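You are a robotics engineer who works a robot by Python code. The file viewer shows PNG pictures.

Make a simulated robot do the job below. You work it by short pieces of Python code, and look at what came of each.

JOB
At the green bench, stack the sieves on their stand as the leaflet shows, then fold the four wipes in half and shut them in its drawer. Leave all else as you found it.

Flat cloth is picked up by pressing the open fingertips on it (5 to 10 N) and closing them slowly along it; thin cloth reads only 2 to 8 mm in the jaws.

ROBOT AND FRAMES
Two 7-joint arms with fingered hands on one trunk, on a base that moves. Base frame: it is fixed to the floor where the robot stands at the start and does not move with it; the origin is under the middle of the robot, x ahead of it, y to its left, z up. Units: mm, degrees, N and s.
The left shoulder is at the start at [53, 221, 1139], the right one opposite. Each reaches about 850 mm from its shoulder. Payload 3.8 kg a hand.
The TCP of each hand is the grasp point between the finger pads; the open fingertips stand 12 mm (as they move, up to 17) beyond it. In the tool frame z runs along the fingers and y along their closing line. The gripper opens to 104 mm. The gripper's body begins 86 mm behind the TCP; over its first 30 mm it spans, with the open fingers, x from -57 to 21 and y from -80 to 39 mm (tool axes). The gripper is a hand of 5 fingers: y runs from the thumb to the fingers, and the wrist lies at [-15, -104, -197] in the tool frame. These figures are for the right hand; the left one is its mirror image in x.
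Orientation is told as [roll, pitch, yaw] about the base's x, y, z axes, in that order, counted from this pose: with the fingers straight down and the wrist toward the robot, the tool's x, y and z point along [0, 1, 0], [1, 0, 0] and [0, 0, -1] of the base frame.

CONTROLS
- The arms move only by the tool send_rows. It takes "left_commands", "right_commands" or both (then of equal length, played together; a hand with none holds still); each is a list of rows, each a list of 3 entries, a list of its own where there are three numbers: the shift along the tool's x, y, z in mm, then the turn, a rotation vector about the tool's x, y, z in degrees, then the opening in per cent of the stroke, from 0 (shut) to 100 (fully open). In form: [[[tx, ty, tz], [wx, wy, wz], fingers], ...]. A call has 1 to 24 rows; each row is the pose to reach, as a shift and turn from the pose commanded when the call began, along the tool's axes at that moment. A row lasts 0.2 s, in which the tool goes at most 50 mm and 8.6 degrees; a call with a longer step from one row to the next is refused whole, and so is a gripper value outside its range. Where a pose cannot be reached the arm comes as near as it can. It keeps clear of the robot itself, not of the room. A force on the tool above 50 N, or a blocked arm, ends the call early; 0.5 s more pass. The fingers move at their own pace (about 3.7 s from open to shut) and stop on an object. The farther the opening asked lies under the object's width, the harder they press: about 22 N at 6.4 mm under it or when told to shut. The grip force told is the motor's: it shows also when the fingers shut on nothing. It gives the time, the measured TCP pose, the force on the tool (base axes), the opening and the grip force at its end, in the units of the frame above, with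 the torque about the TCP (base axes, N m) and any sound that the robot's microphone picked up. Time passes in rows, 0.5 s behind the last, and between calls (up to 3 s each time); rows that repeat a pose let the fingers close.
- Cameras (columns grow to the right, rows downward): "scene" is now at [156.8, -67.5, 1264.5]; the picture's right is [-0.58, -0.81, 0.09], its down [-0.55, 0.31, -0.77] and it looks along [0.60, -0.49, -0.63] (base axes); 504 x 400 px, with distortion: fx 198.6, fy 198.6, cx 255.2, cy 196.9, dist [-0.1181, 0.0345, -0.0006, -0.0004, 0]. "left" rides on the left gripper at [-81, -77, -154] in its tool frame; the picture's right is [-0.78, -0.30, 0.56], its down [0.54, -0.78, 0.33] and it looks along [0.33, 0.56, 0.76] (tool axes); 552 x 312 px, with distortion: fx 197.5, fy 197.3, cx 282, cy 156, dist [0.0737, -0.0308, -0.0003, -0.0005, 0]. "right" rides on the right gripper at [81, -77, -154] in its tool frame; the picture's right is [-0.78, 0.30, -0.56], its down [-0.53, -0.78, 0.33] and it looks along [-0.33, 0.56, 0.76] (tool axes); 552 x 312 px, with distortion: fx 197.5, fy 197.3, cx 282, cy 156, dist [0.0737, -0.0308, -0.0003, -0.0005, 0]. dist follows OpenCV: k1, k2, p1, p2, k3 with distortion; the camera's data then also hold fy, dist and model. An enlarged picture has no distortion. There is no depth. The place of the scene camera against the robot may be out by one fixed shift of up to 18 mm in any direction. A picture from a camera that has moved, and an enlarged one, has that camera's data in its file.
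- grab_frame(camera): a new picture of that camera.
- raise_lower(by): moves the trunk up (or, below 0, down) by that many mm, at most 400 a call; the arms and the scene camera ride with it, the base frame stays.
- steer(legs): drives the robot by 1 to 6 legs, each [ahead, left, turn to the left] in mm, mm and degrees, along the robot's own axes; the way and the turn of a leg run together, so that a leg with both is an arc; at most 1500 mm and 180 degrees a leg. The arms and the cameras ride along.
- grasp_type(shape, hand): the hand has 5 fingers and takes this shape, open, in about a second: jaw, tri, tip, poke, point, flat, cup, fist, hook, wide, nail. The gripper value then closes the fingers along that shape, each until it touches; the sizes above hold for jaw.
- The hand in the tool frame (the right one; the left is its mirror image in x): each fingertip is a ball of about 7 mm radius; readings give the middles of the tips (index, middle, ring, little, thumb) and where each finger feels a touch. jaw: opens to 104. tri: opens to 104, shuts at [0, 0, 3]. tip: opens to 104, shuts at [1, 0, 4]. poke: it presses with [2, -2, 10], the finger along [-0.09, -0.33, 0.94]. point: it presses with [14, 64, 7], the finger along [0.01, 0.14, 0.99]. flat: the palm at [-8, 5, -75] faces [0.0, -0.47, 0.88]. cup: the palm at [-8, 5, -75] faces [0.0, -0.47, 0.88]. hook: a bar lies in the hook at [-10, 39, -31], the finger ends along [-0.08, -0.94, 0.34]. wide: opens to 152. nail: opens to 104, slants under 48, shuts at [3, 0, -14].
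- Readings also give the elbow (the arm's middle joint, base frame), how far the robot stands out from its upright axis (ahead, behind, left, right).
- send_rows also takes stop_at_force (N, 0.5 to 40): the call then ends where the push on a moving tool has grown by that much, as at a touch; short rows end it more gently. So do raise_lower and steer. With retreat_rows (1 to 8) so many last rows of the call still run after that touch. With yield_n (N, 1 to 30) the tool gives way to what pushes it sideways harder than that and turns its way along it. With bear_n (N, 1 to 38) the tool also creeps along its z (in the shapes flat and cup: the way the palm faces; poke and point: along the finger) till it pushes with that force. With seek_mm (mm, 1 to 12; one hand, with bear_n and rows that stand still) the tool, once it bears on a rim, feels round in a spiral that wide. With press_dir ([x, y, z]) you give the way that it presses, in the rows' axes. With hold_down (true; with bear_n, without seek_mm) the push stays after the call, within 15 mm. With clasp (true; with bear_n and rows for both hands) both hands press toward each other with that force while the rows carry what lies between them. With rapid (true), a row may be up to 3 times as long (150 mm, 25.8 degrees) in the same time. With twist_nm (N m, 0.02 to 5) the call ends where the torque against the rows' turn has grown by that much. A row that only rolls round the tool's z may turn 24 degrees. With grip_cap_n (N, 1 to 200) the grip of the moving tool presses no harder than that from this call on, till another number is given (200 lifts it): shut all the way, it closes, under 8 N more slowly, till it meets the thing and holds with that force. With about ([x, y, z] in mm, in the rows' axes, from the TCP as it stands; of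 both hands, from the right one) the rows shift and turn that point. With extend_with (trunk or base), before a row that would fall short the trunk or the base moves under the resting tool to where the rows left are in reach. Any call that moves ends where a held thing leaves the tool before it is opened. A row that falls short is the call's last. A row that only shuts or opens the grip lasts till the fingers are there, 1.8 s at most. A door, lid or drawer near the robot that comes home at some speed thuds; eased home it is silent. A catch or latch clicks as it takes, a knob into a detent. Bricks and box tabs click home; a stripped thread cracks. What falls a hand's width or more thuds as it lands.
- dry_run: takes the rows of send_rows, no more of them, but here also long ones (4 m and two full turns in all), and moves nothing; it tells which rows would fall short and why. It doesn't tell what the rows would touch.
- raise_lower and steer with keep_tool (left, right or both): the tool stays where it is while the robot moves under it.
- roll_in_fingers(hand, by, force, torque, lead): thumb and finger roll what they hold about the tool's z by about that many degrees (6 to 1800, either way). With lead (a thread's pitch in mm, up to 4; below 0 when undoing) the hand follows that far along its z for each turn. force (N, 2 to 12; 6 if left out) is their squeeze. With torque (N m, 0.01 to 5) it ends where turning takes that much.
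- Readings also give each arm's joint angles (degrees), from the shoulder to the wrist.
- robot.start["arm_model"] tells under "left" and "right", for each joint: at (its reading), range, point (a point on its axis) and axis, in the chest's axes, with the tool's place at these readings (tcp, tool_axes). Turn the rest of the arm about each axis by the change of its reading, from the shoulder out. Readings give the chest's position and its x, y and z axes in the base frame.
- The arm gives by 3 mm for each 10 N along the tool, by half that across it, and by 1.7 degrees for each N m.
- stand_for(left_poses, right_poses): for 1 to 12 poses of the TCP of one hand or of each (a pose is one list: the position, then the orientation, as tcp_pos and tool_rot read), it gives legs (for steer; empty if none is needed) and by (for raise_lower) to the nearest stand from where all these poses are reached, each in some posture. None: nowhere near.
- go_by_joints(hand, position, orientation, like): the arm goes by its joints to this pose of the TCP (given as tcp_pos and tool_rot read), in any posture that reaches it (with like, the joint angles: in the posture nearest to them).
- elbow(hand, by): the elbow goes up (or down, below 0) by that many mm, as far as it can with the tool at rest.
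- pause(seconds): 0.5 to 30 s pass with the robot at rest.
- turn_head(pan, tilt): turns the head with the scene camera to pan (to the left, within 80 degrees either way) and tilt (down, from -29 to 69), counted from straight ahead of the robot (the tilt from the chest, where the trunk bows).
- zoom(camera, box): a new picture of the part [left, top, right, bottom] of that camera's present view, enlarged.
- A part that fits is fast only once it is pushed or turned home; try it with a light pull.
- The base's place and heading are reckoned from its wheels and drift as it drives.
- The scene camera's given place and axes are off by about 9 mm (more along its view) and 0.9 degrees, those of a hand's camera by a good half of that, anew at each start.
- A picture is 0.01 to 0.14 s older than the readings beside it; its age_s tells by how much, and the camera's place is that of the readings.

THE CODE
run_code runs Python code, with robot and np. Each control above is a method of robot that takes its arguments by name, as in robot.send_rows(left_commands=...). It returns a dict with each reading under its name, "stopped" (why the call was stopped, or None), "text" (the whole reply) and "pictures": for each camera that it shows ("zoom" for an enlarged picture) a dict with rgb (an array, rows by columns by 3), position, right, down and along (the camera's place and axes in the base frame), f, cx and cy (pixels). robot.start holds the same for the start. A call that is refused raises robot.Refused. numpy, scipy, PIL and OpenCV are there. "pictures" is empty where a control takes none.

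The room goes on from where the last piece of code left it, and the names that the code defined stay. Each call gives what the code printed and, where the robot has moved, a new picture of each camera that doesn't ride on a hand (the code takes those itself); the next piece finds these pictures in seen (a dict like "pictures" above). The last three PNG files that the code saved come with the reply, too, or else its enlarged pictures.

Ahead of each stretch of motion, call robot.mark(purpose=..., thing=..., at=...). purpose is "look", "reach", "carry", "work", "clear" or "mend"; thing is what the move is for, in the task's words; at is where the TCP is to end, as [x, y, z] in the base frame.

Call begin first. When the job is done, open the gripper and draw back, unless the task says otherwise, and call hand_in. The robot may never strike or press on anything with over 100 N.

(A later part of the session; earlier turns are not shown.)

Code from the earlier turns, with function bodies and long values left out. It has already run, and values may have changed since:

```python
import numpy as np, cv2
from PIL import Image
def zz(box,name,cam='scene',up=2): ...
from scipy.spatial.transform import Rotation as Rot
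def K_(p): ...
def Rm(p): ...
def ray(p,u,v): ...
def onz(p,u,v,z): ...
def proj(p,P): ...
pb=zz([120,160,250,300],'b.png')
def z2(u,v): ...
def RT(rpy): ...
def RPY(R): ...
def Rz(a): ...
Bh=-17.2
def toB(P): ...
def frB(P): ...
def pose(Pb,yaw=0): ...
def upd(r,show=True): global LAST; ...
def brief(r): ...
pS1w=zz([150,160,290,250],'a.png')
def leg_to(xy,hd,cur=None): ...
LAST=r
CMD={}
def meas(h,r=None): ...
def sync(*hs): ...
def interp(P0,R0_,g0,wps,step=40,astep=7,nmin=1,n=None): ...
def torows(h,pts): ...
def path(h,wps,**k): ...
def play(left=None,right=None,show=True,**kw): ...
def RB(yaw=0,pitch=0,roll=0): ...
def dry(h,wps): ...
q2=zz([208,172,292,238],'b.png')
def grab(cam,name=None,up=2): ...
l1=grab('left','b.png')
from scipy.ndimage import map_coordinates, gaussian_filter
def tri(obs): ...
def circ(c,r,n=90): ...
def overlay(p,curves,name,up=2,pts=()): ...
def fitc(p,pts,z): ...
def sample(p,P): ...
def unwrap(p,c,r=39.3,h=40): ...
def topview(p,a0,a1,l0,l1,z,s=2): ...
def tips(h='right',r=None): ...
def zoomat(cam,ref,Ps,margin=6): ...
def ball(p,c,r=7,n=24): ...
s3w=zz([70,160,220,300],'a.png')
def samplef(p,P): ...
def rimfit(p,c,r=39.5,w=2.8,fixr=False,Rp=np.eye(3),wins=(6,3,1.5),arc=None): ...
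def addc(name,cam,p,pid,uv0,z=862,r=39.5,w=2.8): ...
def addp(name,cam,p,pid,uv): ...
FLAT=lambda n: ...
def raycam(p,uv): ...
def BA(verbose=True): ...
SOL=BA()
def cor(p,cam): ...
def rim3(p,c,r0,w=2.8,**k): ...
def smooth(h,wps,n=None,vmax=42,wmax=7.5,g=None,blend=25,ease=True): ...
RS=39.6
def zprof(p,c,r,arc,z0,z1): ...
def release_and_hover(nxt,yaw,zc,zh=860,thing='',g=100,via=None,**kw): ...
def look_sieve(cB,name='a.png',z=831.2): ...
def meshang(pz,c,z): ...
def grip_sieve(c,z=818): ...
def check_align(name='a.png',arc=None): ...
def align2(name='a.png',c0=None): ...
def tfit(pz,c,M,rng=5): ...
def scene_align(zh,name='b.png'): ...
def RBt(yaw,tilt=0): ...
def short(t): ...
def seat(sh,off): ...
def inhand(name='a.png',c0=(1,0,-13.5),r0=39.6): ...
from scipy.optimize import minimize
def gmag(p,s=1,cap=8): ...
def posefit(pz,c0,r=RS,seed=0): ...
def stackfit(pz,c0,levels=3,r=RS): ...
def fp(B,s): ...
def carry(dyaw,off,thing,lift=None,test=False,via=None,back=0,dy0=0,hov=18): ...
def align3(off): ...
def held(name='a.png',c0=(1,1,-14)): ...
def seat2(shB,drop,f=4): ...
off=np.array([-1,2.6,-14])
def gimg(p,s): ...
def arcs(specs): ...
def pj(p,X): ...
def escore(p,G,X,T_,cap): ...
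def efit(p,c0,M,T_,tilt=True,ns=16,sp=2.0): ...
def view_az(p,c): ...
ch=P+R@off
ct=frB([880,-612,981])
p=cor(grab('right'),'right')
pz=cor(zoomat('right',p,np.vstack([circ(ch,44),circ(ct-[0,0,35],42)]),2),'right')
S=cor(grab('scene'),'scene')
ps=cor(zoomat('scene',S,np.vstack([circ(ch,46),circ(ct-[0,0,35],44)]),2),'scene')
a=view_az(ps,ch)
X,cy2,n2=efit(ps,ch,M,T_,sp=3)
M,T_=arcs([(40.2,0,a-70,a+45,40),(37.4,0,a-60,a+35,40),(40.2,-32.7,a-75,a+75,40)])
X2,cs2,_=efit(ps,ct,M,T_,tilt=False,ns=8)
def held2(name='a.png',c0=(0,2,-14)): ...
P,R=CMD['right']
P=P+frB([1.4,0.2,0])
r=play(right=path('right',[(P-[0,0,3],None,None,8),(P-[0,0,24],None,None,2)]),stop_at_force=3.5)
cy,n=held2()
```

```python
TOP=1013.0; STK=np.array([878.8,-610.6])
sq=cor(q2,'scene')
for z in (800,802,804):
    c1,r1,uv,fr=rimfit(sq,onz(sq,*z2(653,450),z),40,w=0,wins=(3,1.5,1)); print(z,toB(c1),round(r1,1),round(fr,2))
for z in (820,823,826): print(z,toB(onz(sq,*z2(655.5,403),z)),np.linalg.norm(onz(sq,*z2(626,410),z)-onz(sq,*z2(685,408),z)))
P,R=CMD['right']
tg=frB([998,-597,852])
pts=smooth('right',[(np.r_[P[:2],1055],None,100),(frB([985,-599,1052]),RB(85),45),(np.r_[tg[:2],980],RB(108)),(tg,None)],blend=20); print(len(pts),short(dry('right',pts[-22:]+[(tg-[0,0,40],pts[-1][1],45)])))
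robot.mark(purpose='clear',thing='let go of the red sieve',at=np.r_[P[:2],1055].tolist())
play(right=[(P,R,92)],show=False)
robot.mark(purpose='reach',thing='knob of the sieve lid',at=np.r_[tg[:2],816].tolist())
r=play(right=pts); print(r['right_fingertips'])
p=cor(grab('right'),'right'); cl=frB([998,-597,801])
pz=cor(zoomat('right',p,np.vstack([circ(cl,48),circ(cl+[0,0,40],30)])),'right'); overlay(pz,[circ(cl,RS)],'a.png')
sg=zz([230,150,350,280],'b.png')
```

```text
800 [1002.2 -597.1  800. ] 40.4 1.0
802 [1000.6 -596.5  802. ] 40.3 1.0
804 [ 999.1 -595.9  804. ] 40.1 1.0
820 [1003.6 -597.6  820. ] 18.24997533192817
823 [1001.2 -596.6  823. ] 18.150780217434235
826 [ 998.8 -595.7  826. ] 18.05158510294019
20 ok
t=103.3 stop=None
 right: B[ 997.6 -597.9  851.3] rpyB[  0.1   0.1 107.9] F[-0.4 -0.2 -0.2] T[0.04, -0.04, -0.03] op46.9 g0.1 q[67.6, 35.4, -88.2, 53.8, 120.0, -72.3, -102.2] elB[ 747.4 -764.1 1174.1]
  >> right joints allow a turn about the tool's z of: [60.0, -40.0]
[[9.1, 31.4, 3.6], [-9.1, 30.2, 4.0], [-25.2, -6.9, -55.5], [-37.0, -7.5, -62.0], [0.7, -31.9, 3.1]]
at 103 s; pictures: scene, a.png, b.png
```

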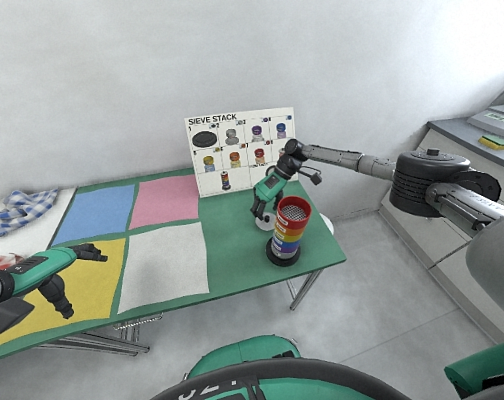

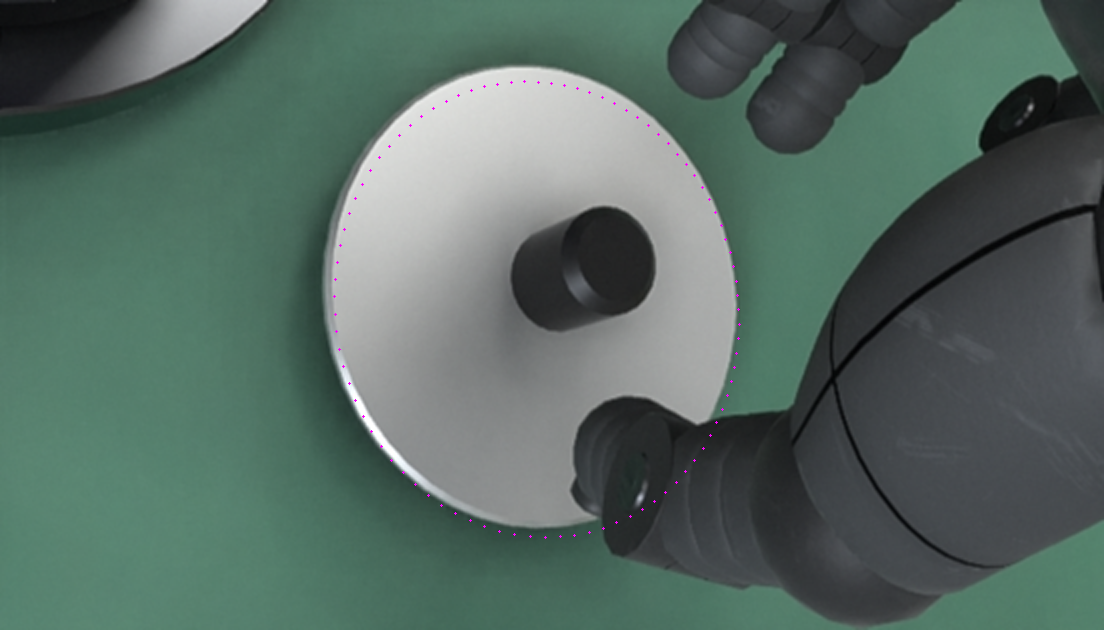

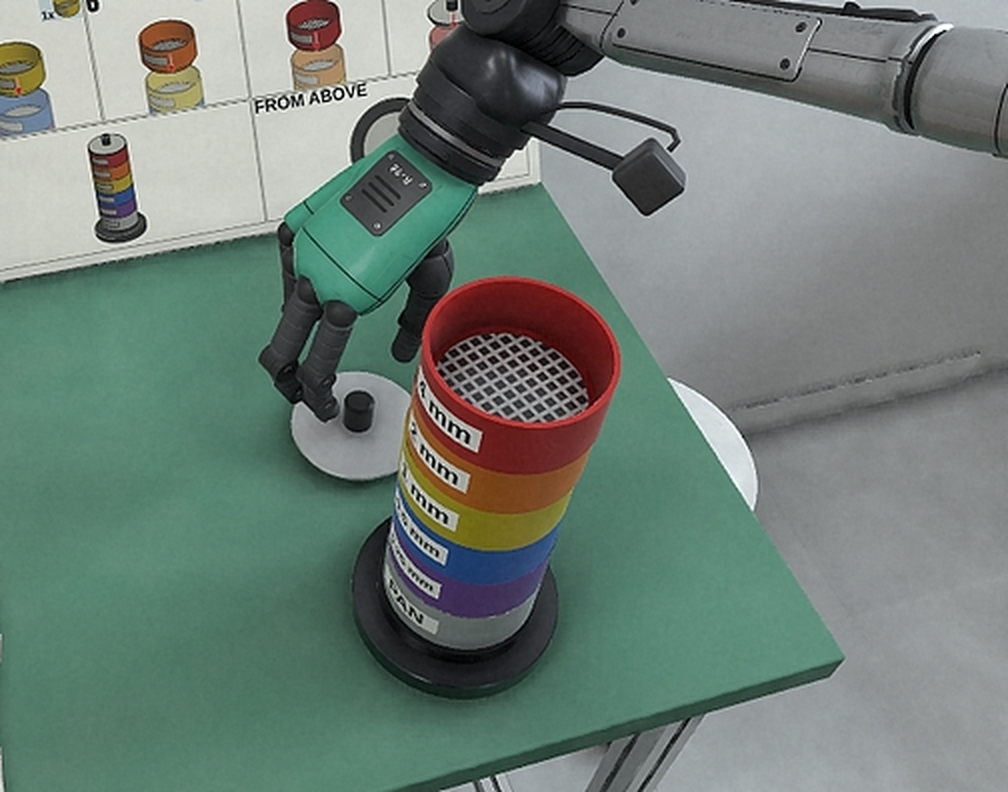

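```python
a=view_az(pz,cl)
M,T_=arcs([(RS,0,a-180,a+60,80),(RS,0,a+130,a+180,20),(RS,-2.5,a-50,a+50,20)])
X,cl2,n=efit(pz,cl,M,T_,tilt=False,ns=8)
for h in (18,20,22,24):
    print(h,toB(onz(pz,*z2(616,257),cl2[2]+h)))
overlay(pz,[X,circ(cl2,8.9),circ(cl2+[0,0,21.5],7.3)],'a.png')
```

```text
-3.557 [ 995.1 -597.3  803.6] [0. 0.]
   -3.557 [ 995.1 -597.4  803.6] [0. 0.]
   -3.557 [ 995.1 -597.3  803.6] [0. 0.]
18 [ 996.5 -594.3  821.6]
20 [ 995.9 -595.4  823.6]
22 [ 995.4 -596.5  825.6]
24 [ 994.8 -597.6  827.6]
at 103 s; pictures: a.png
```

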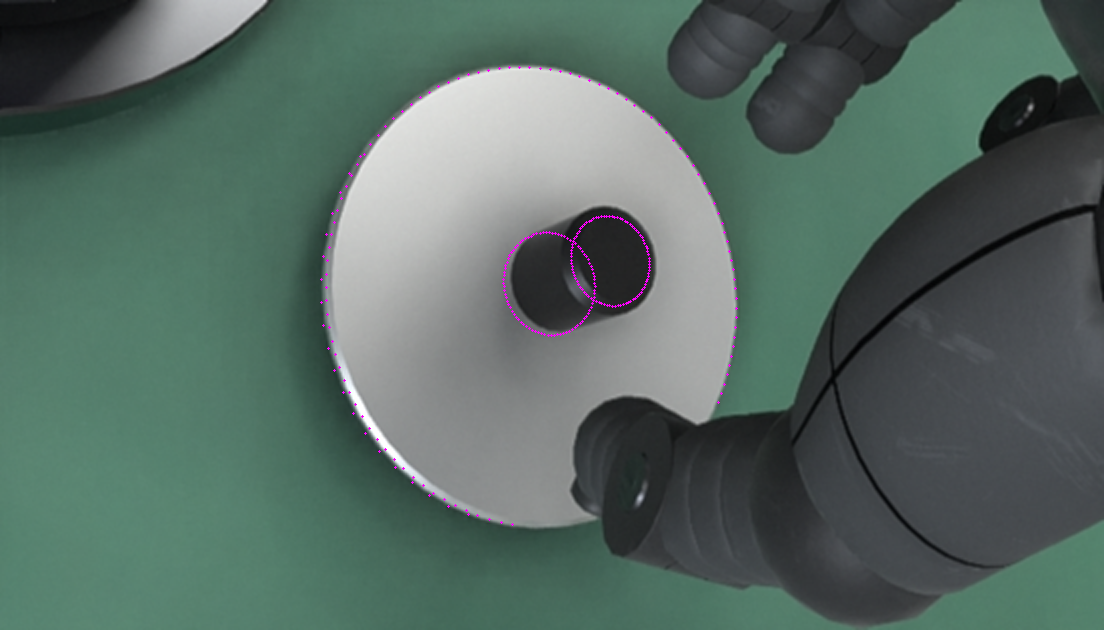

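```python
R=CMD['right'][1]; tg=frB([995.3,-597.0,820.5])-R@np.array([0.6,0,0])
pts=path('right',[(tg+[0,0,14],None,38,20),(tg+[0,0,4],None,32,12),(tg,None,30,10)])+[(tg,R,0)]*2
r=play(right=pts,grip_cap_n=12); print(r['right_fingertips'])
def lidfit(c0,name='a.png',arc=None):
    p=cor(grab('right'),'right'); pz=cor(zoomat('right',p,np.vstack([circ(c0,48),circ(c0-[0,0,60],42)])),'right'); a=view_az(pz,c0)
    M,T_=arcs([(RS,0,a-170,a+45,80),(RS,-2.5,a-50,a+40,20)])
    X,c,n=efit(pz,c0,M,T_,ns=8,sp=1.5); overlay(pz,[X],name); return c,n,pz
cl3,n,pz=lidfit(cl2)
P,R=meas('right'); offl=R.T@(cl3-P); print(offl)
```

```text
t=106.2 stop=None
 right: B[ 995.2 -597.2  819.8] rpyB[  0.1   0.2 107.9] F[ 0.  -0.4  0. ] T[0.05, -0.0, -0.02] op9.4 g9.2 q[64.5, 32.1, -87.4, 48.0, 119.5, -71.4, -105.9] elB[ 748.9 -749.  1157.9]
  >> left_mean force: [0.29, 0.23, -0.05] | right_mean force: [0.0, -0.54, 0.05] | right_touch: [[7.6, 7.1, 4.1], [-5.5, 6.0, 2.6], -, -, [0.6, -9.3, 3.2]] | right joints allow a turn about the tool's z of: [50.0, -20.0]
[[10.2, 10.7, 4.2], [-8.4, 9.4, 3.5], [-24.9, -7.1, -61.7], [-35.6, -6.4, -67.9], [0.4, -13.9, 2.6]]
   -3.105 [ 995.  -595.4  799.2] [ 3.2 -2.2]
   -3.105 [ 995.  -595.4  799.1] [ 3.2 -2.3]
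   -3.105 [ 995.  -595.4  799.1] [ 3.2 -2.3]
[-0.4  1.9 20.6]
at 106 s; pictures: scene, a.png
```

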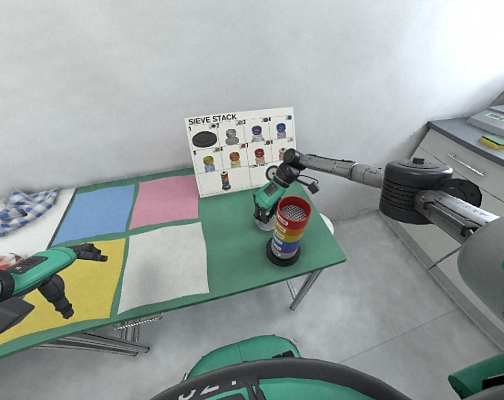

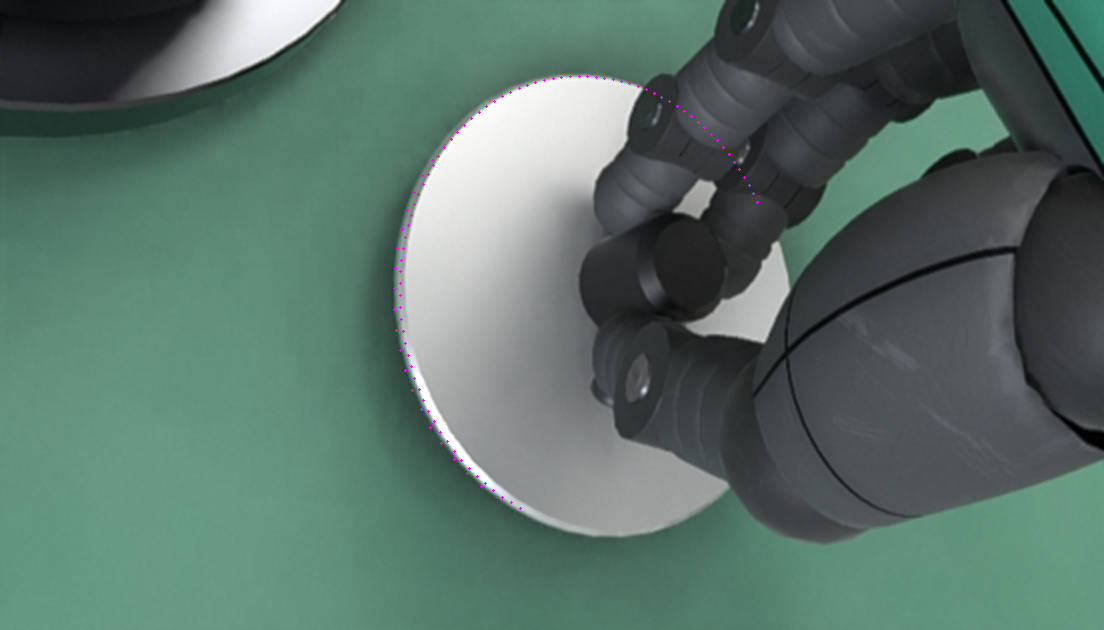

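```python
P,R=CMD['right']; R1=RB(90); offl=np.array([1,-0.3,16.5])
tg=frB([878.6,-610.4,TOP+3+17])-R1@offl
pts=smooth('right',[(P+[0,0,30],None),(np.r_[P[:2],1068],RB(100)),(tg+[0,0,20],R1),(tg,None)],blend=18,vmax=40); print(short(dry('right',pts)))
robot.mark(purpose='carry',thing='lid onto the sieve stack',at=(tg-[0,0,17]).tolist())
r=play(right=pts)
P,R=meas('right'); ch=P+R@offl; ct=frB([*STK,TOP])
p=cor(grab('right'),'right'); pz=cor(zoomat('right',p,np.vstack([circ(ch,46),circ(ct-[0,0,40],42)]),2),'right'); a=view_az(pz,ch)
M,T_=arcs([(RS,0,a-115,a+95,80),(RS,-2.3,a-50,a+50,30)])
X,cy,n=efit(pz,ch,M,T_,ns=10,sp=1.5)
M,T_=arcs([(RS,0,a-50,a+50,40),(RS-2.8,0,a-45,a+45,40),(RS,-32.3,a-55,a+55,40)])
X2,cs_,_=efit(pz,ct,M,T_,tilt=False,ns=8); overlay(pz,[X,X2],'a.png'); print('az',a)
S=cor(grab('scene'),'scene'); ps=cor(zoomat('scene',S,np.vstack([circ(ch+[0,0,10],48),circ(ct-[0,0,35],44)]),2),'scene'); a=view_az(ps,ch)
M,T_=arcs([(40.2,0,a-90,a+110,80),(40.2,-2.3,a-50,a+50,30)])
X,cy2,n2=efit(ps,ch,M,T_,sp=2,ns=10)
M,T_=arcs([(40.2,0,a-75,a+75,40),(37.4,0,a-60,a+60,40),(40.2,-32.7,a-75,a+75,40)])
X2,cs2,_=efit(ps,ct,M,T_,tilt=False,ns=8); overlay(ps,[X,X2],'b.png'); print('az',a)
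```

```text
ok
t=108.9 stop=None
 right: B[ 879.5 -610.4 1049.3] rpyB[ 0.1  0.1 89.7] F[-0.2 -0.3 -1.1] T[0.05, -0.03, -0.02] op9.4 g11.8 q[80.4, 74.8, -82.5, 113.3, 117.0, -66.7, -59.1] elB[ 617.1 -891.3 1260.8]
  >> right_touch: [[7.0, 7.4, 3.2], [-4.4, 6.5, 4.5], -, -, [0.8, -7.3, 2.9]] | right joints allow a turn about the tool's z of: [190.0, -140.0]
   -3.43 [ 879.2 -609.9 1033.1] [-2.1 -0.4]
   -3.43 [ 879.2 -609.9 1033.1] [-2.1 -0.4]
   -3.43 [ 879.2 -609.9 1033.1] [-2.1 -0.4]
   -2.662 [ 875.4 -611.9 1014.3] [0. 0.]
   -2.662 [ 875.4 -611.9 1014.3] [0. 0.]
   -1.622 [ 883.8 -611.4 1015.6] [0. 0.]
az -135.78096563799414
   -3.126 [ 878.1 -609.9 1032.1] [-0.7  1.3]
   -3.126 [ 878.1 -609.9 1032.1] [-0.7  1.2]
   -3.126 [ 878.1 -609.9 1032.1] [-0.7  1.2]
   -2.47 [ 877.4 -613.  1008.6] [0. 0.]
   -2.47 [ 877.4 -613.  1008.6] [0. 0.]
   -2.47 [ 877.4 -613.  1008.6] [0. 0.]
az 145.55471943575336
at 109 s; pictures: scene, a.png, b.png
```

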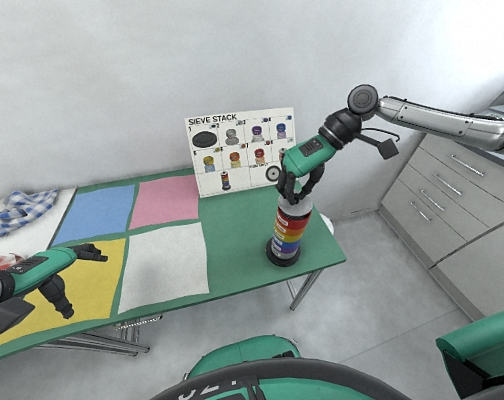

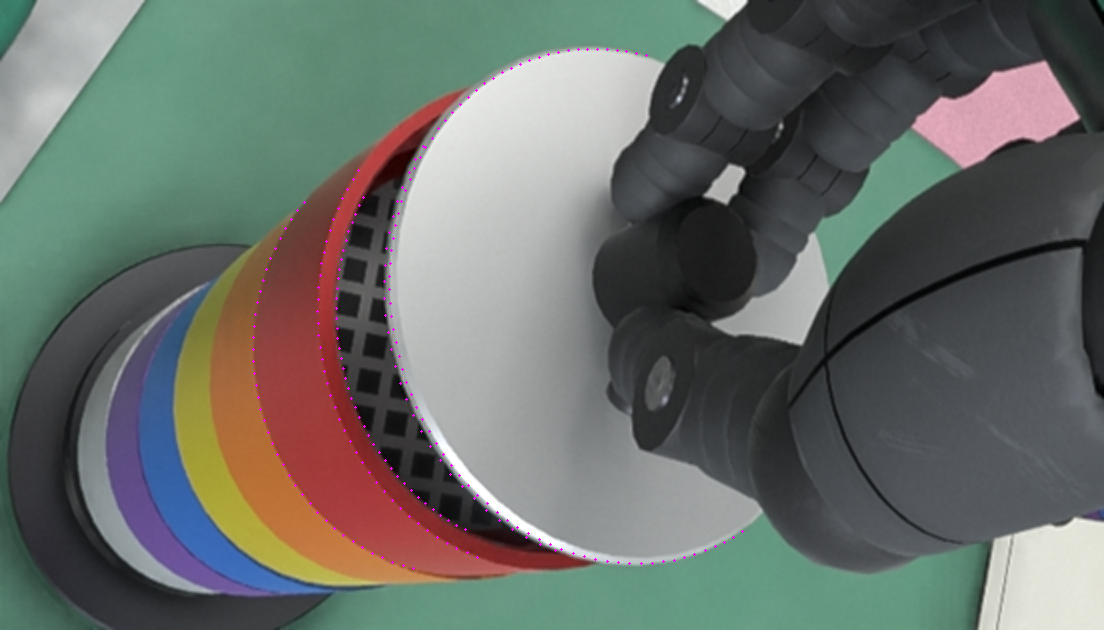

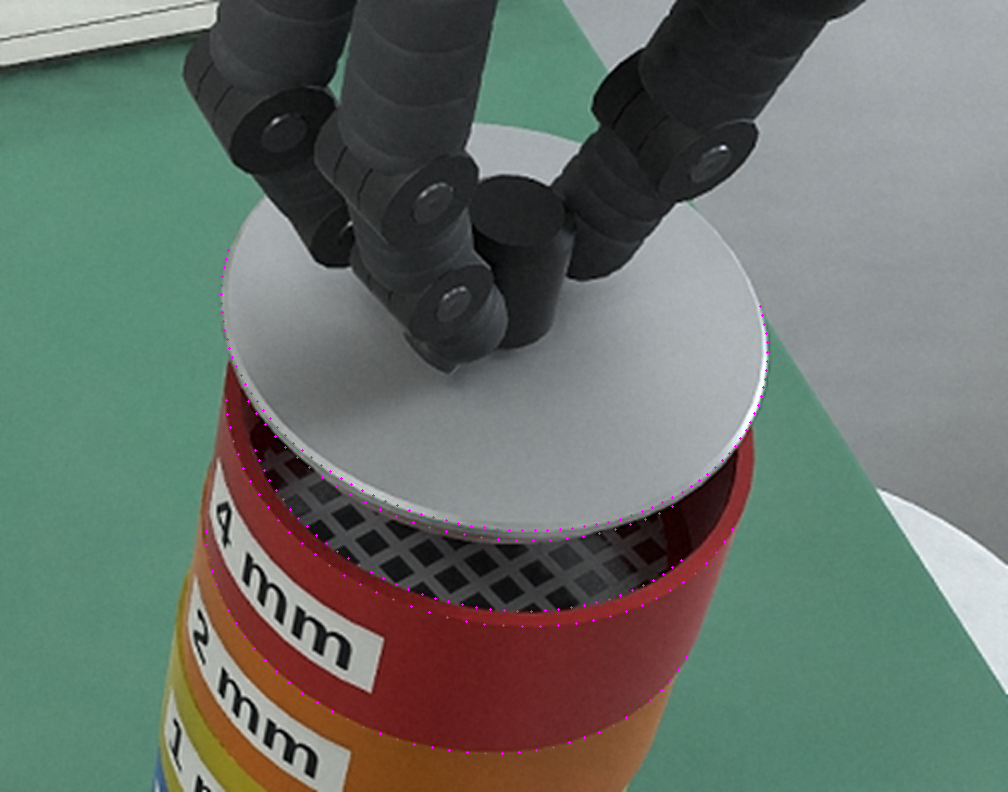

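```python
P,R=CMD['right']; P=P+frB([-3.4,-1.5,0])
r=play(right=path('right',[(P-[0,0,3],None,None,8),(P-[0,0,25],None,None,2)]),stop_at_force=3.5)
P,R=meas('right'); ch=P+R@offl
p=cor(grab('right'),'right'); pz=cor(zoomat('right',p,np.vstack([circ(ch,46),circ(ct-[0,0,40],42)]),2),'right'); a=view_az(pz,ch)
M,T_=arcs([(RS,0,a-115,a+95,80),(RS,-2.3,a-50,a+50,30)])
X,cy,n=efit(pz,ch,M,T_,ns=10,sp=1.5); overlay(pz,[],'a.png')
S=cor(grab('scene'),'scene'); ps=cor(zoomat('scene',S,np.vstack([circ(ch+[0,0,10],48),circ(ct-[0,0,35],44)]),2),'scene'); overlay(ps,[],'b.png')
```

```text
t=111.5 stop=stopped in row 11 (right hand): the force on the tool changed by as much as was asked; the commanded pose now lies on the row's line, as far along as the tool got
 right: B[ 875.6 -611.9 1031.8] rpyB[ 0.1  0.  89.8] F[ 0.  -0.1  0.2] T[0.07, 0.01, 0.0] op8.8 g11.9 q[78.2, 75.2, -83.1, 113.5, 116.1, -64.7, -60.6] elB[ 614.2 -892.3 1256.9]
  >> right_touch: [[7.3, 7.4, 5.0], [-3.9, 6.8, 5.5], -, -, [0.8, -7.8, 2.8]] | right joints allow a turn about the tool's z of: [190.0, -140.0] | stopped in row 11 (right hand): the force on the tool changed by as much as was asked; the commanded pose now lies on the row's line, as far along as the tool got
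   -3.322 [ 875.4 -611.  1015.5] [-1.9 -1.8]
   -3.322 [ 875.4 -611.  1015.5] [-1.9 -1.8]
   -3.322 [ 875.4 -611.  1015.5] [-1.9 -1.8]
at 111 s; pictures: scene, a.png, b.png
```

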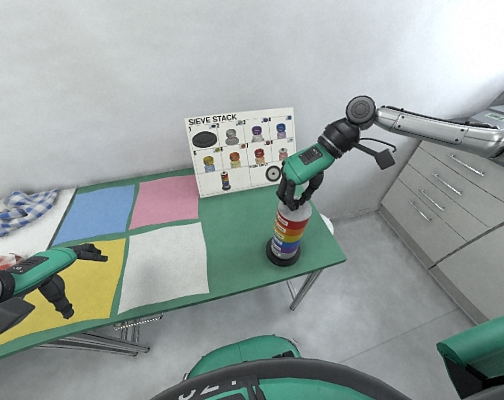

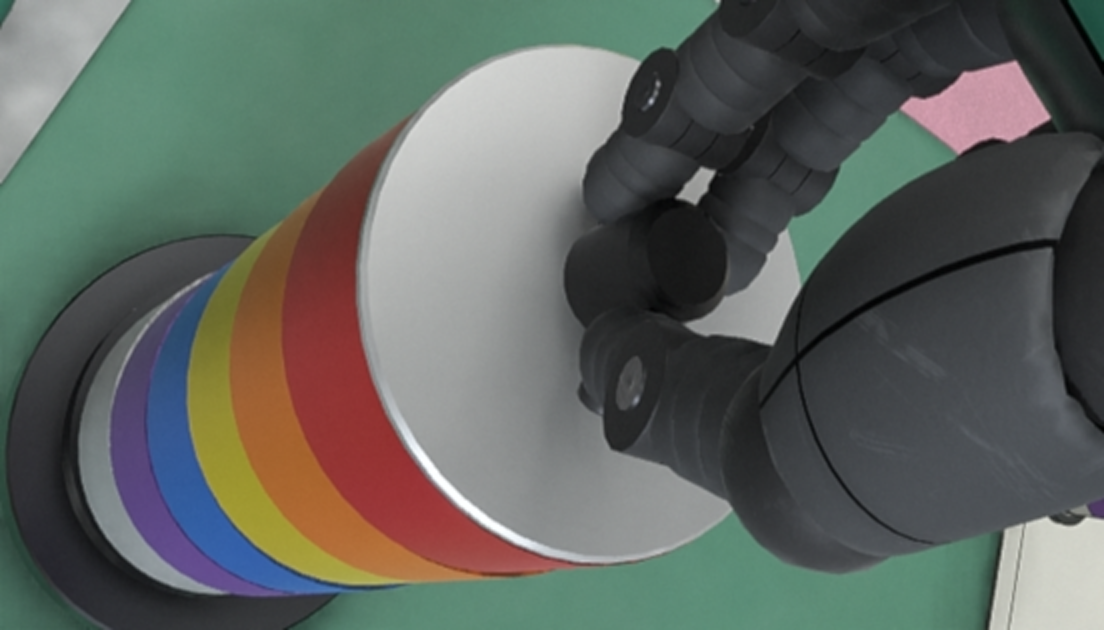

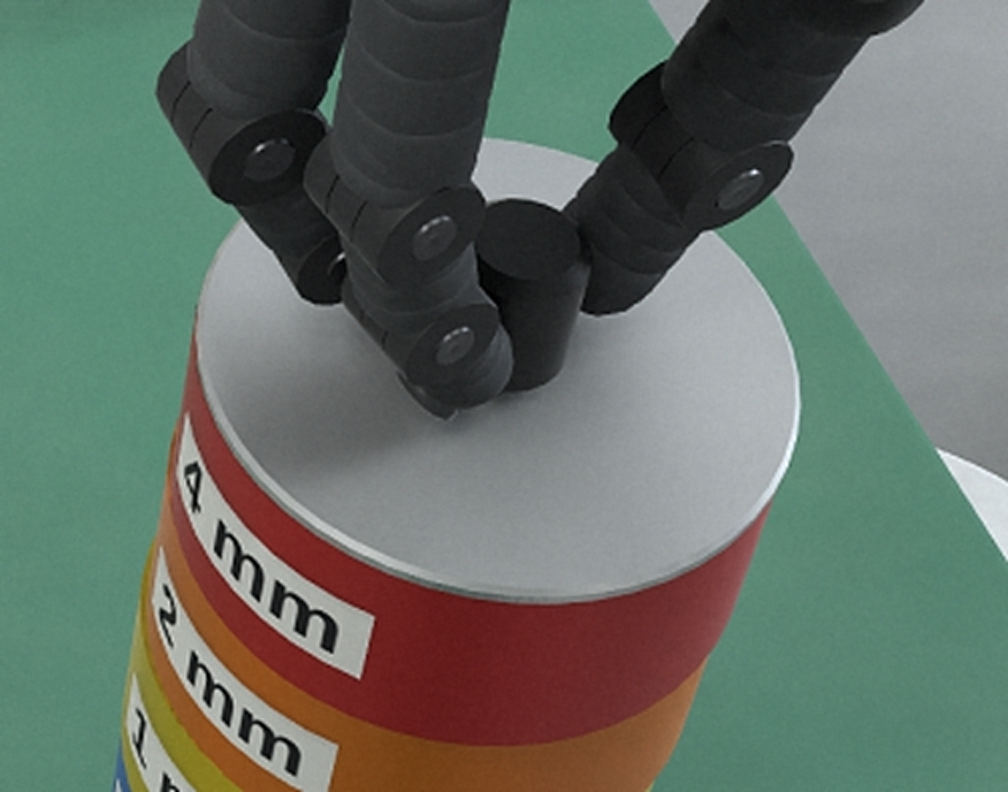

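```python
P,R=CMD['right']
robot.mark(purpose='clear',thing='let go of the sieve lid',at=np.r_[P[:2],1080].tolist())
r=play(right=[(P,R,35)]+smooth('right',[(np.r_[P[:2],1078],None,55)]))
S=cor(grab('scene'),'scene'); ps=cor(zoomat('scene',S,np.vstack([circ(ch+[0,0,30],48),circ(frB([*STK,790]),60)]),2),'scene'); overlay(ps,[],'b.png')
pbc=cor(pb,'scene'); pwc=cor(pS1w,'scene'); l1c=cor(l1,'left'); s3c=cor(s3w,'scene')
for n,obs in {'wFL':[(pbc,z2(679,119)),(pwc,z2(499,522)),(s3c,z2(372,746))],
 'barR':[(pbc,z2(792,203)),(pwc,z2(635,601)),(s3c,z2(604,768)),(l1c,z2(757,368))],
 'barL':[(pbc,z2(622,224)),(pwc,z2(438,643)),(l1c,z2(662,470))]}.items():
    X,e=tri(obs); print(n,toB(X),e)
def ona(p,u,v,a):
    w=toB(ray(p,u,v)); o=toB(p['position']); return o+w*(a-o[0])/w[0]
for a in (810,825,840,855):
    print(a,'front BL',ona(pbc,*z2(408,283),a),'BR',ona(pbc,*z2(956,206),a),'| ',ona(pwc,*z2(193,726),a),ona(pwc,*z2(832,580),a),'postR',ona(pbc,*z2(785,178),a),ona(pwc,*z2(627,568),a))
print('top edge',onz(pbc,*z2(268,179),791)@Rz(Bh),'under',ona(pbc,*z2(277,206),790))
```

```text
t=113.7 stop=None
 right: B[ 875.6 -611.6 1077.5] rpyB[ 0.1  0.1 89.7] F[-0.1 -0.  -0.4] T[0.04, 0.0, -0.01] op54.9 g0.1 q[81.6, 75.7, -79.2, 114.3, 118.4, -70.0, -57.0] elB[ 612.3 -892.8 1265.9]
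  >> right joints allow a turn about the tool's z of: [190.0, -140.0]
wFL [ 811.8 -115.5  798.3] [0.5, 0.5, 0.1]
barR [ 804.  -198.6  710.3] [3.3, 2.6, 3.2, 6.8]
barL [808.8 -65.6 708.6] [2.5, 1.4, 3.9]
810 front BL [810.   90.3 677.2] BR [ 810.  -352.9  674.4] |  [810.   92.3 681.4] [ 810.  -352.   680.8] postR [ 810.  -197.1  730.7] [ 810.  -197.8  736.9]
825 front BL [825.   93.  663.8] BR [ 825.  -360.6  660.9] |  [825.   95.2 665.7] [ 825.  -358.9  665.1] postR [ 825.  -201.2  718.6] [ 825.  -201.3  722.4]
840 front BL [840.   95.7 650.4] BR [ 840.  -368.3  647.4] |  [840.  98. 650.] [ 840.  -365.8  649.4] postR [ 840.  -205.2  706.4] [ 840.  -204.8  708. ]
855 front BL [855.   98.4 637. ] BR [ 855.  -376.   633.9] |  [855.  100.9 634.4] [ 855.  -372.7  633.7] postR [ 855.  -209.3  694.3] [ 855.  -208.3  693.5]
top edge [803.8 153.6 791. ] under [790.  150.2 778.6]
at 114 s; pictures: scene, b.png
```

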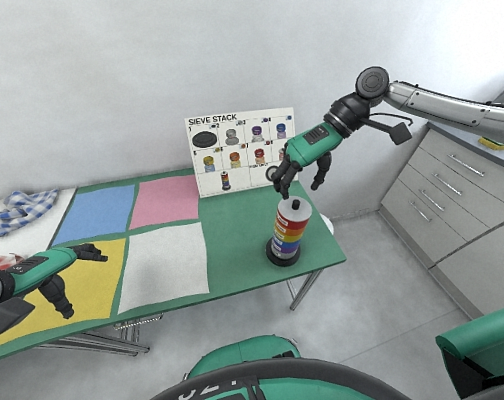

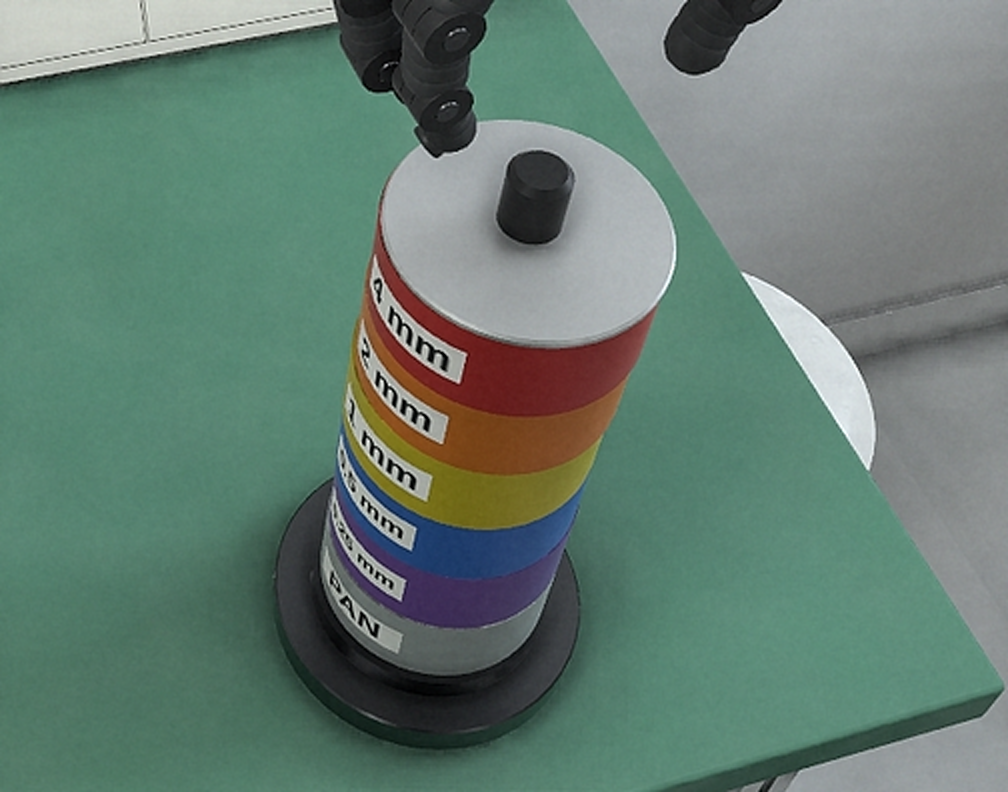

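```python
P,R=meas('right')
pf=cor(zoomat('scene',S,np.array([P+R@np.array(x) for x in [(0,70,15),(0,-70,15),(0,60,-130),(0,-110,-130)]]),4),'scene')
grid=[]
for y in range(-80,81,20): grid.append(np.array([P+R@np.array([9,y,z]) for z in range(-120,21,2)]))
for z in range(-120,21,20): grid.append(np.array([P+R@np.array([9,y,z]) for y in range(-80,81,2)]))
Y,Z=np.meshgrid(np.arange(90,-130,-0.25),np.arange(-170,30,0.25))
im=sample(pf,P+np.stack([9+0*Y,Y,Z],-1)@R.T).copy()
for y in range(-120,81,20): cv2.line(im,(int((90-y)*4),0),(int((90-y)*4),800),(255,0,255),1); cv2.putText(im,str(y),(int((90-y)*4),12),0,0.4,(255,255,0))
for z in range(-160,21,20): cv2.line(im,(0,int((z+170)*4)),(880,int((z+170)*4)),(255,0,255),1); cv2.putText(im,str(z),(0,int((z+170)*4)),0,0.4,(255,255,0))
Image.fromarray(im).save('a.png'); print(LAST['right_fingertips'])
```

```text
[[9.3, 35.5, 4.6], [-9.0, 35.0, 3.8], [-25.5, -7.3, -54.9], [-36.7, -9.3, -61.8], [0.0, -37.0, 3.0]]
at 114 s; pictures: a.png
```

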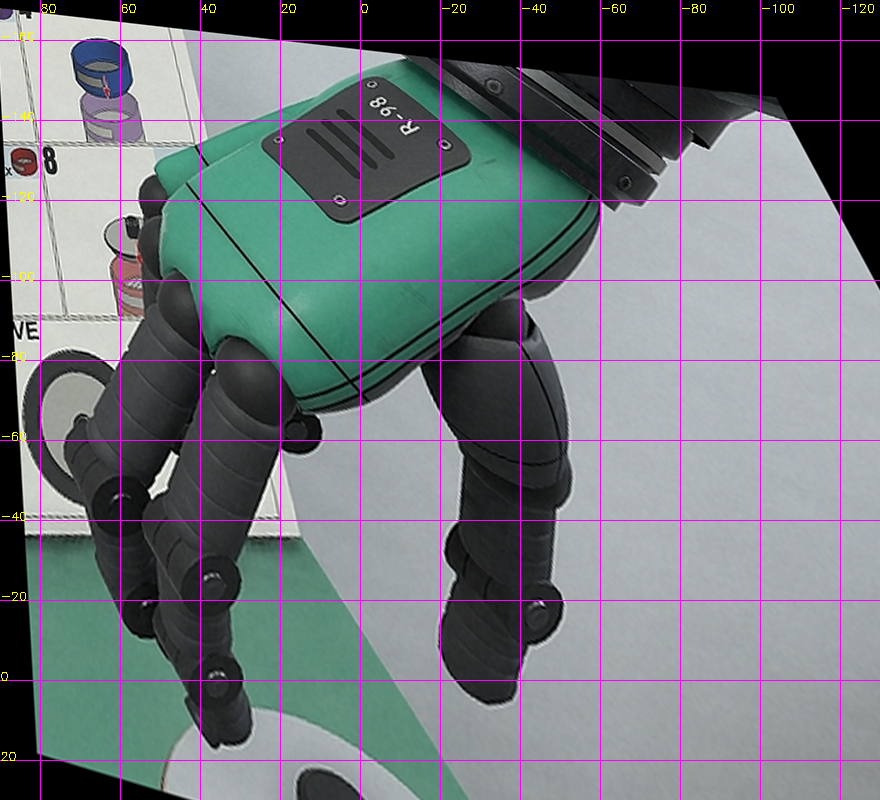

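```python
lg=leg_to(frB([225,55,0]),Bh); print(lg)
robot.mark(purpose='reach',thing='handle of the wipes drawer',at=frB([808,-132,705]).tolist())
r=robot.steer(legs=[lg]); upd(r,False); print(r['stopped'],r['robot x, y, heading'],toB([*r['robot x, y, heading'][:2],0]))
r=robot.raise_lower(by=-140); upd(r,False); print(r['stopped'],toB(r['chest position']),r['chest axes'],r['stands out'])
r=robot.turn_head(pan=-14,tilt=40); upd(r,False); sync()
print(toB(r['left_tcp_pos']),toB(r['right_tcp_pos']),r['right_joint angles'])
```

```text
[-279.8469375810964, 450.2697088344485, 0.8000000000000007]
None [230.9, -6.8, -17.0] [222.6  61.8   0. ]
None [ 237.5   60.5 1136.5] [[0.9429, -0.2927, -0.1588], [0.2965, 0.955, 0.0], [0.1517, -0.0471, 0.9873]] [440.0, 360.0, 500.0, 580.0]
[562.  339.5 813.9] [ 600.1 -152.7  937.7] [50.3, 77.3, -36.7, 122.2, 113.4, -75.9, -51.7]
at 121 s; pictures: scene
```

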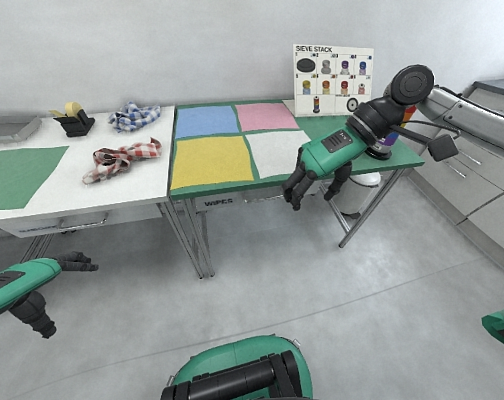

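```python
S5=cor(seen['scene'],'scene')
d1=cor(zz([190,170,300,225],'a.png'),'scene')
d2=cor(zz([160,95,320,200],'b.png'),'scene')
d3=cor(zz([140,310,340,400],'c.png'),'scene')
base=np.array([222.6,61.8,0])
for px in [(225,372),(225,340),(245,398)]: print(px,[toB(onz(S5,*px,z))-base for z in (760,650,500,300)])
```

```text
(225, 372) [array([154.,   4., 760.]), array([150.6,  12.7, 650. ]), array([146.1,  24.6, 500. ]), array([140. ,  40.5, 300. ])]
(225, 340) [array([204.5,  -4.7, 760. ]), array([213.2,   2. , 650. ]), array([225.1,  11. , 500. ]), array([240.9,  23.1, 300. ])]
(245, 398) [array([110.2, -23.4, 760. ]), array([ 96.4, -21.1, 650. ]), array([ 77.6, -18.1, 500. ]), array([ 52.6, -14.1, 300. ])]
at 121 s; pictures: a.png, b.png, c.png
```

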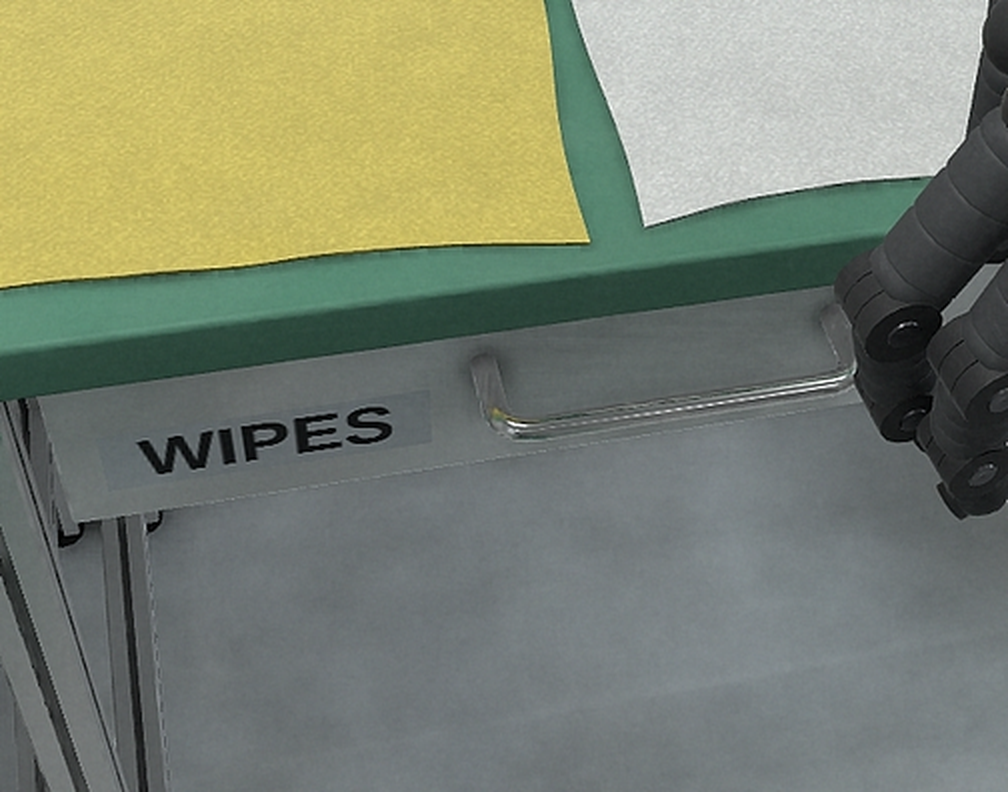

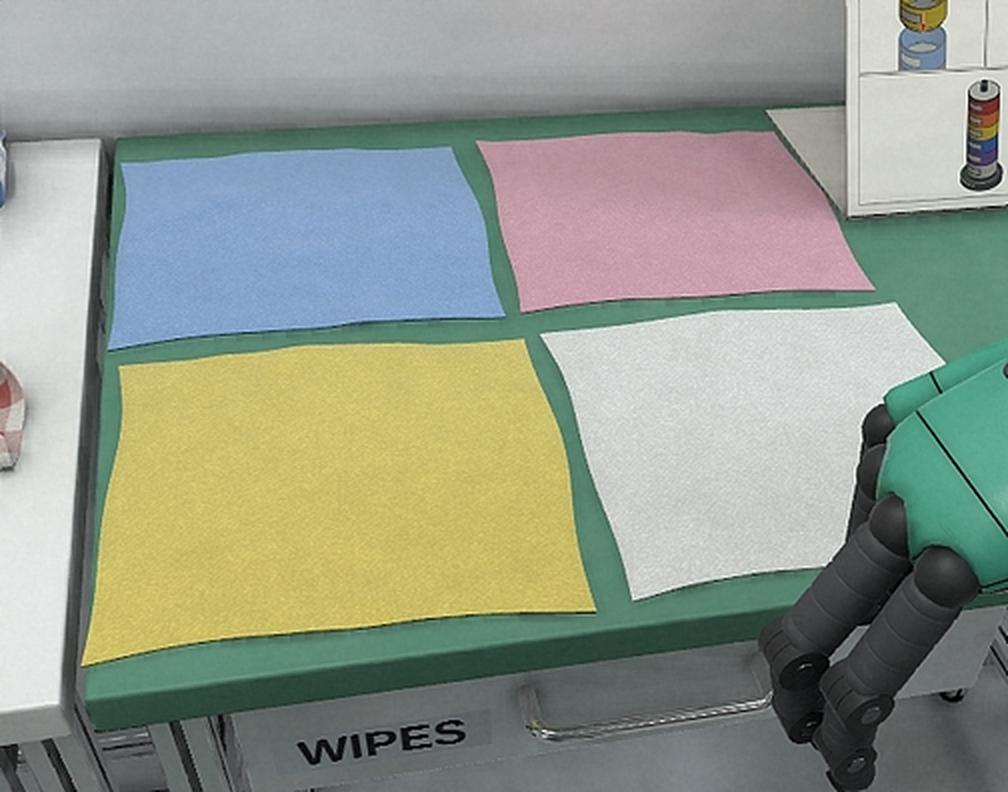

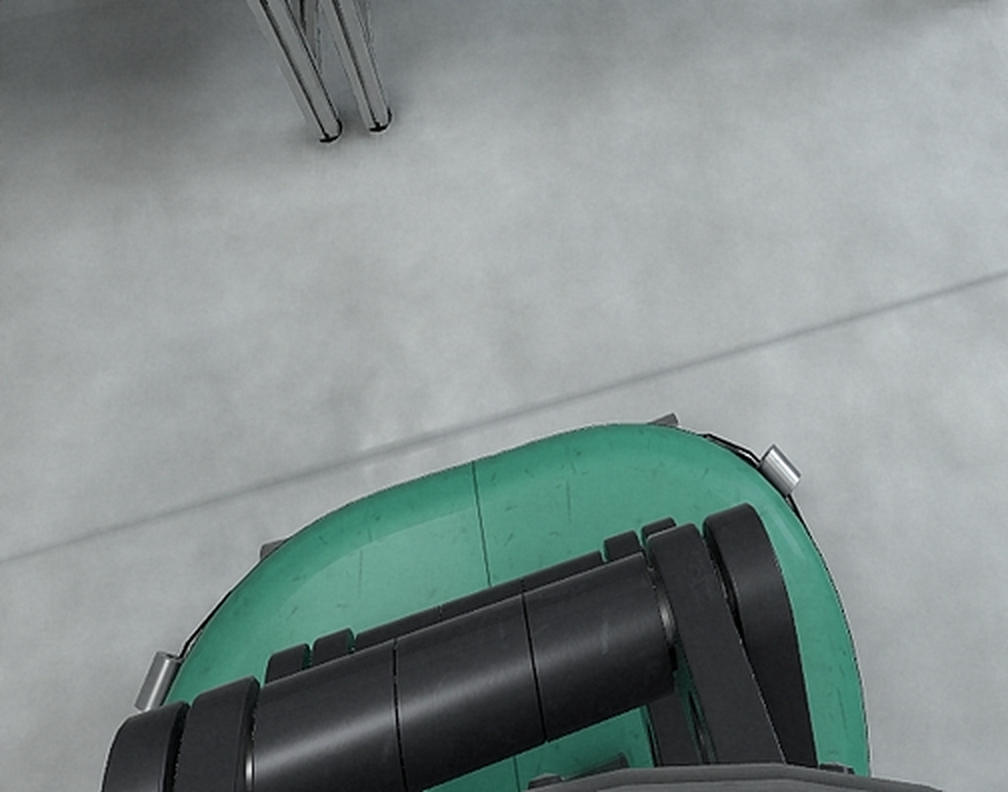

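```python
for n,uv in {'yFL':(82,665),'yFR':(596,611),'yBR':(525,339),'yBL':(119,366),'wFL':(634,600),'wBL':(541,334),'wBR':(896,303),'bFL':(108,350),'bFR':(505,317),'pFL':(523,312),'pFR':(875,290),'bBL':(123,163),'bBR':(452,147),'pBL':(476,141),'pBR':(772,132),'edgeL':(88,704),'edgeR':(800,609)}.items():
    print(n,toB(onz(d2,*z2(*uv),792)), toB(SOL[n]) if n in SOL else '')
for n,obs in {'yFR':[(d1,z2(590,242)),(s3c,z2(327,766)),(l1c,z2(638,436))],'barL':[(d1,z2(512,428)),(pbc,z2(622,224)),(pwc,z2(438,643)),(l1c,z2(662,470))],'barR':[(d1,z2(850,375)),(s3c,z2(604,768)),(l1c,z2(757,368))]}.items():
    X,e=tri(obs); print(n,toB(X),e)
for z in (700,705,710): print(z,'bar',toB(onz(d1,*z2(520,429),z)),toB(onz(d1,*z2(830,380),z)),'posts',toB(onz(d1,*z2(484,362),z)),toB(onz(d1,*z2(834,312),z)))
print('edge',toB(onz(d1,*z2(500,298),791)),'under',ona(d1,*z2(500,336),792))
Rh=RB(0,-72)
print(short(dry('right',[(frB([640,-132,800]),RB(30,-40),30),(frB([740,-132,715]),Rh,30),(frB([812,-132,705]),Rh,30),(frB([700,-132,705]),Rh,0),(frB([600,-132,705]),Rh,0),(frB([520,-132,705]),Rh,0),(frB([460,-132,705]),Rh,0)])))
```

```text
yFL [826.5 153.5 792. ] 
yFR [812.9 -98.  792. ] [811.5 -91.6 791.3]
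yBR [1067.6 -114.8  792. ] [1066.2 -104.8  791.2]
yBL [1081.   137.9  792. ] 
wFL [ 816.9 -119.4  792. ] [ 814.9 -112.5  791.5]
wBL [1071.7 -126.3  792. ] [1070.5 -116.3  791.2]
wBR [1067.9 -378.5  792. ] [1067.  -368.4  791.3]
bFL [1100.1  144.5  792. ] 
bFR [1095.9 -107.2  792. ] [1093.6  -98.9  791.2]
pFL [1100.  -120.3  792. ] [1097.5 -110.3  791.4]
pFR [1086.7 -370.6  792. ] [1086.2 -361.5  791.2]
bBL [1358.2  136.4  792. ] [1354.   151.6  791.1]
bBR [1350.3 -115.2  792. ] [1348.  -103.8  791.1]
pBL [1358.3 -136.1  792. ] [1355.  -122.5  791.5]
pBR [1340.8 -384.8  792. ] 
edgeL [800.4 150.2 792. ] 
edgeR [ 793. -203.  792.] 
yFR [810.4 -93.9 798.1] [3.9, 2.5, 6.1]
barL [806.6 -66.8 710.3] [4.0, 1.4, 0.5, 5.4]
barR [ 803.2 -197.9  712.1] [4.3, 3.1, 6.5]
700 bar [811.4 -75.  700. ] [ 810.4 -198.7  700. ] posts [847.4 -68.8 700. ] [ 844.8 -212.4  700. ]
705 bar [807.4 -74.  705. ] [ 806.4 -196.5  705. ] posts [843.  -67.9 705. ] [ 840.4 -210.1  705. ]
710 bar [803.4 -73.  710. ] [ 802.3 -194.3  710. ] posts [838.6 -67.  710. ] [ 836.1 -207.8  710. ]
edge [794.4 -62.8 791. ] under [792.  -62.4 775.1]
short: row 2, 3, 4, 5, 6, 7 (row 2: the arm would meet the robot's body; short by 59.0 mm and 20.0 degrees; another po
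at 121 s; pictures: scene
```

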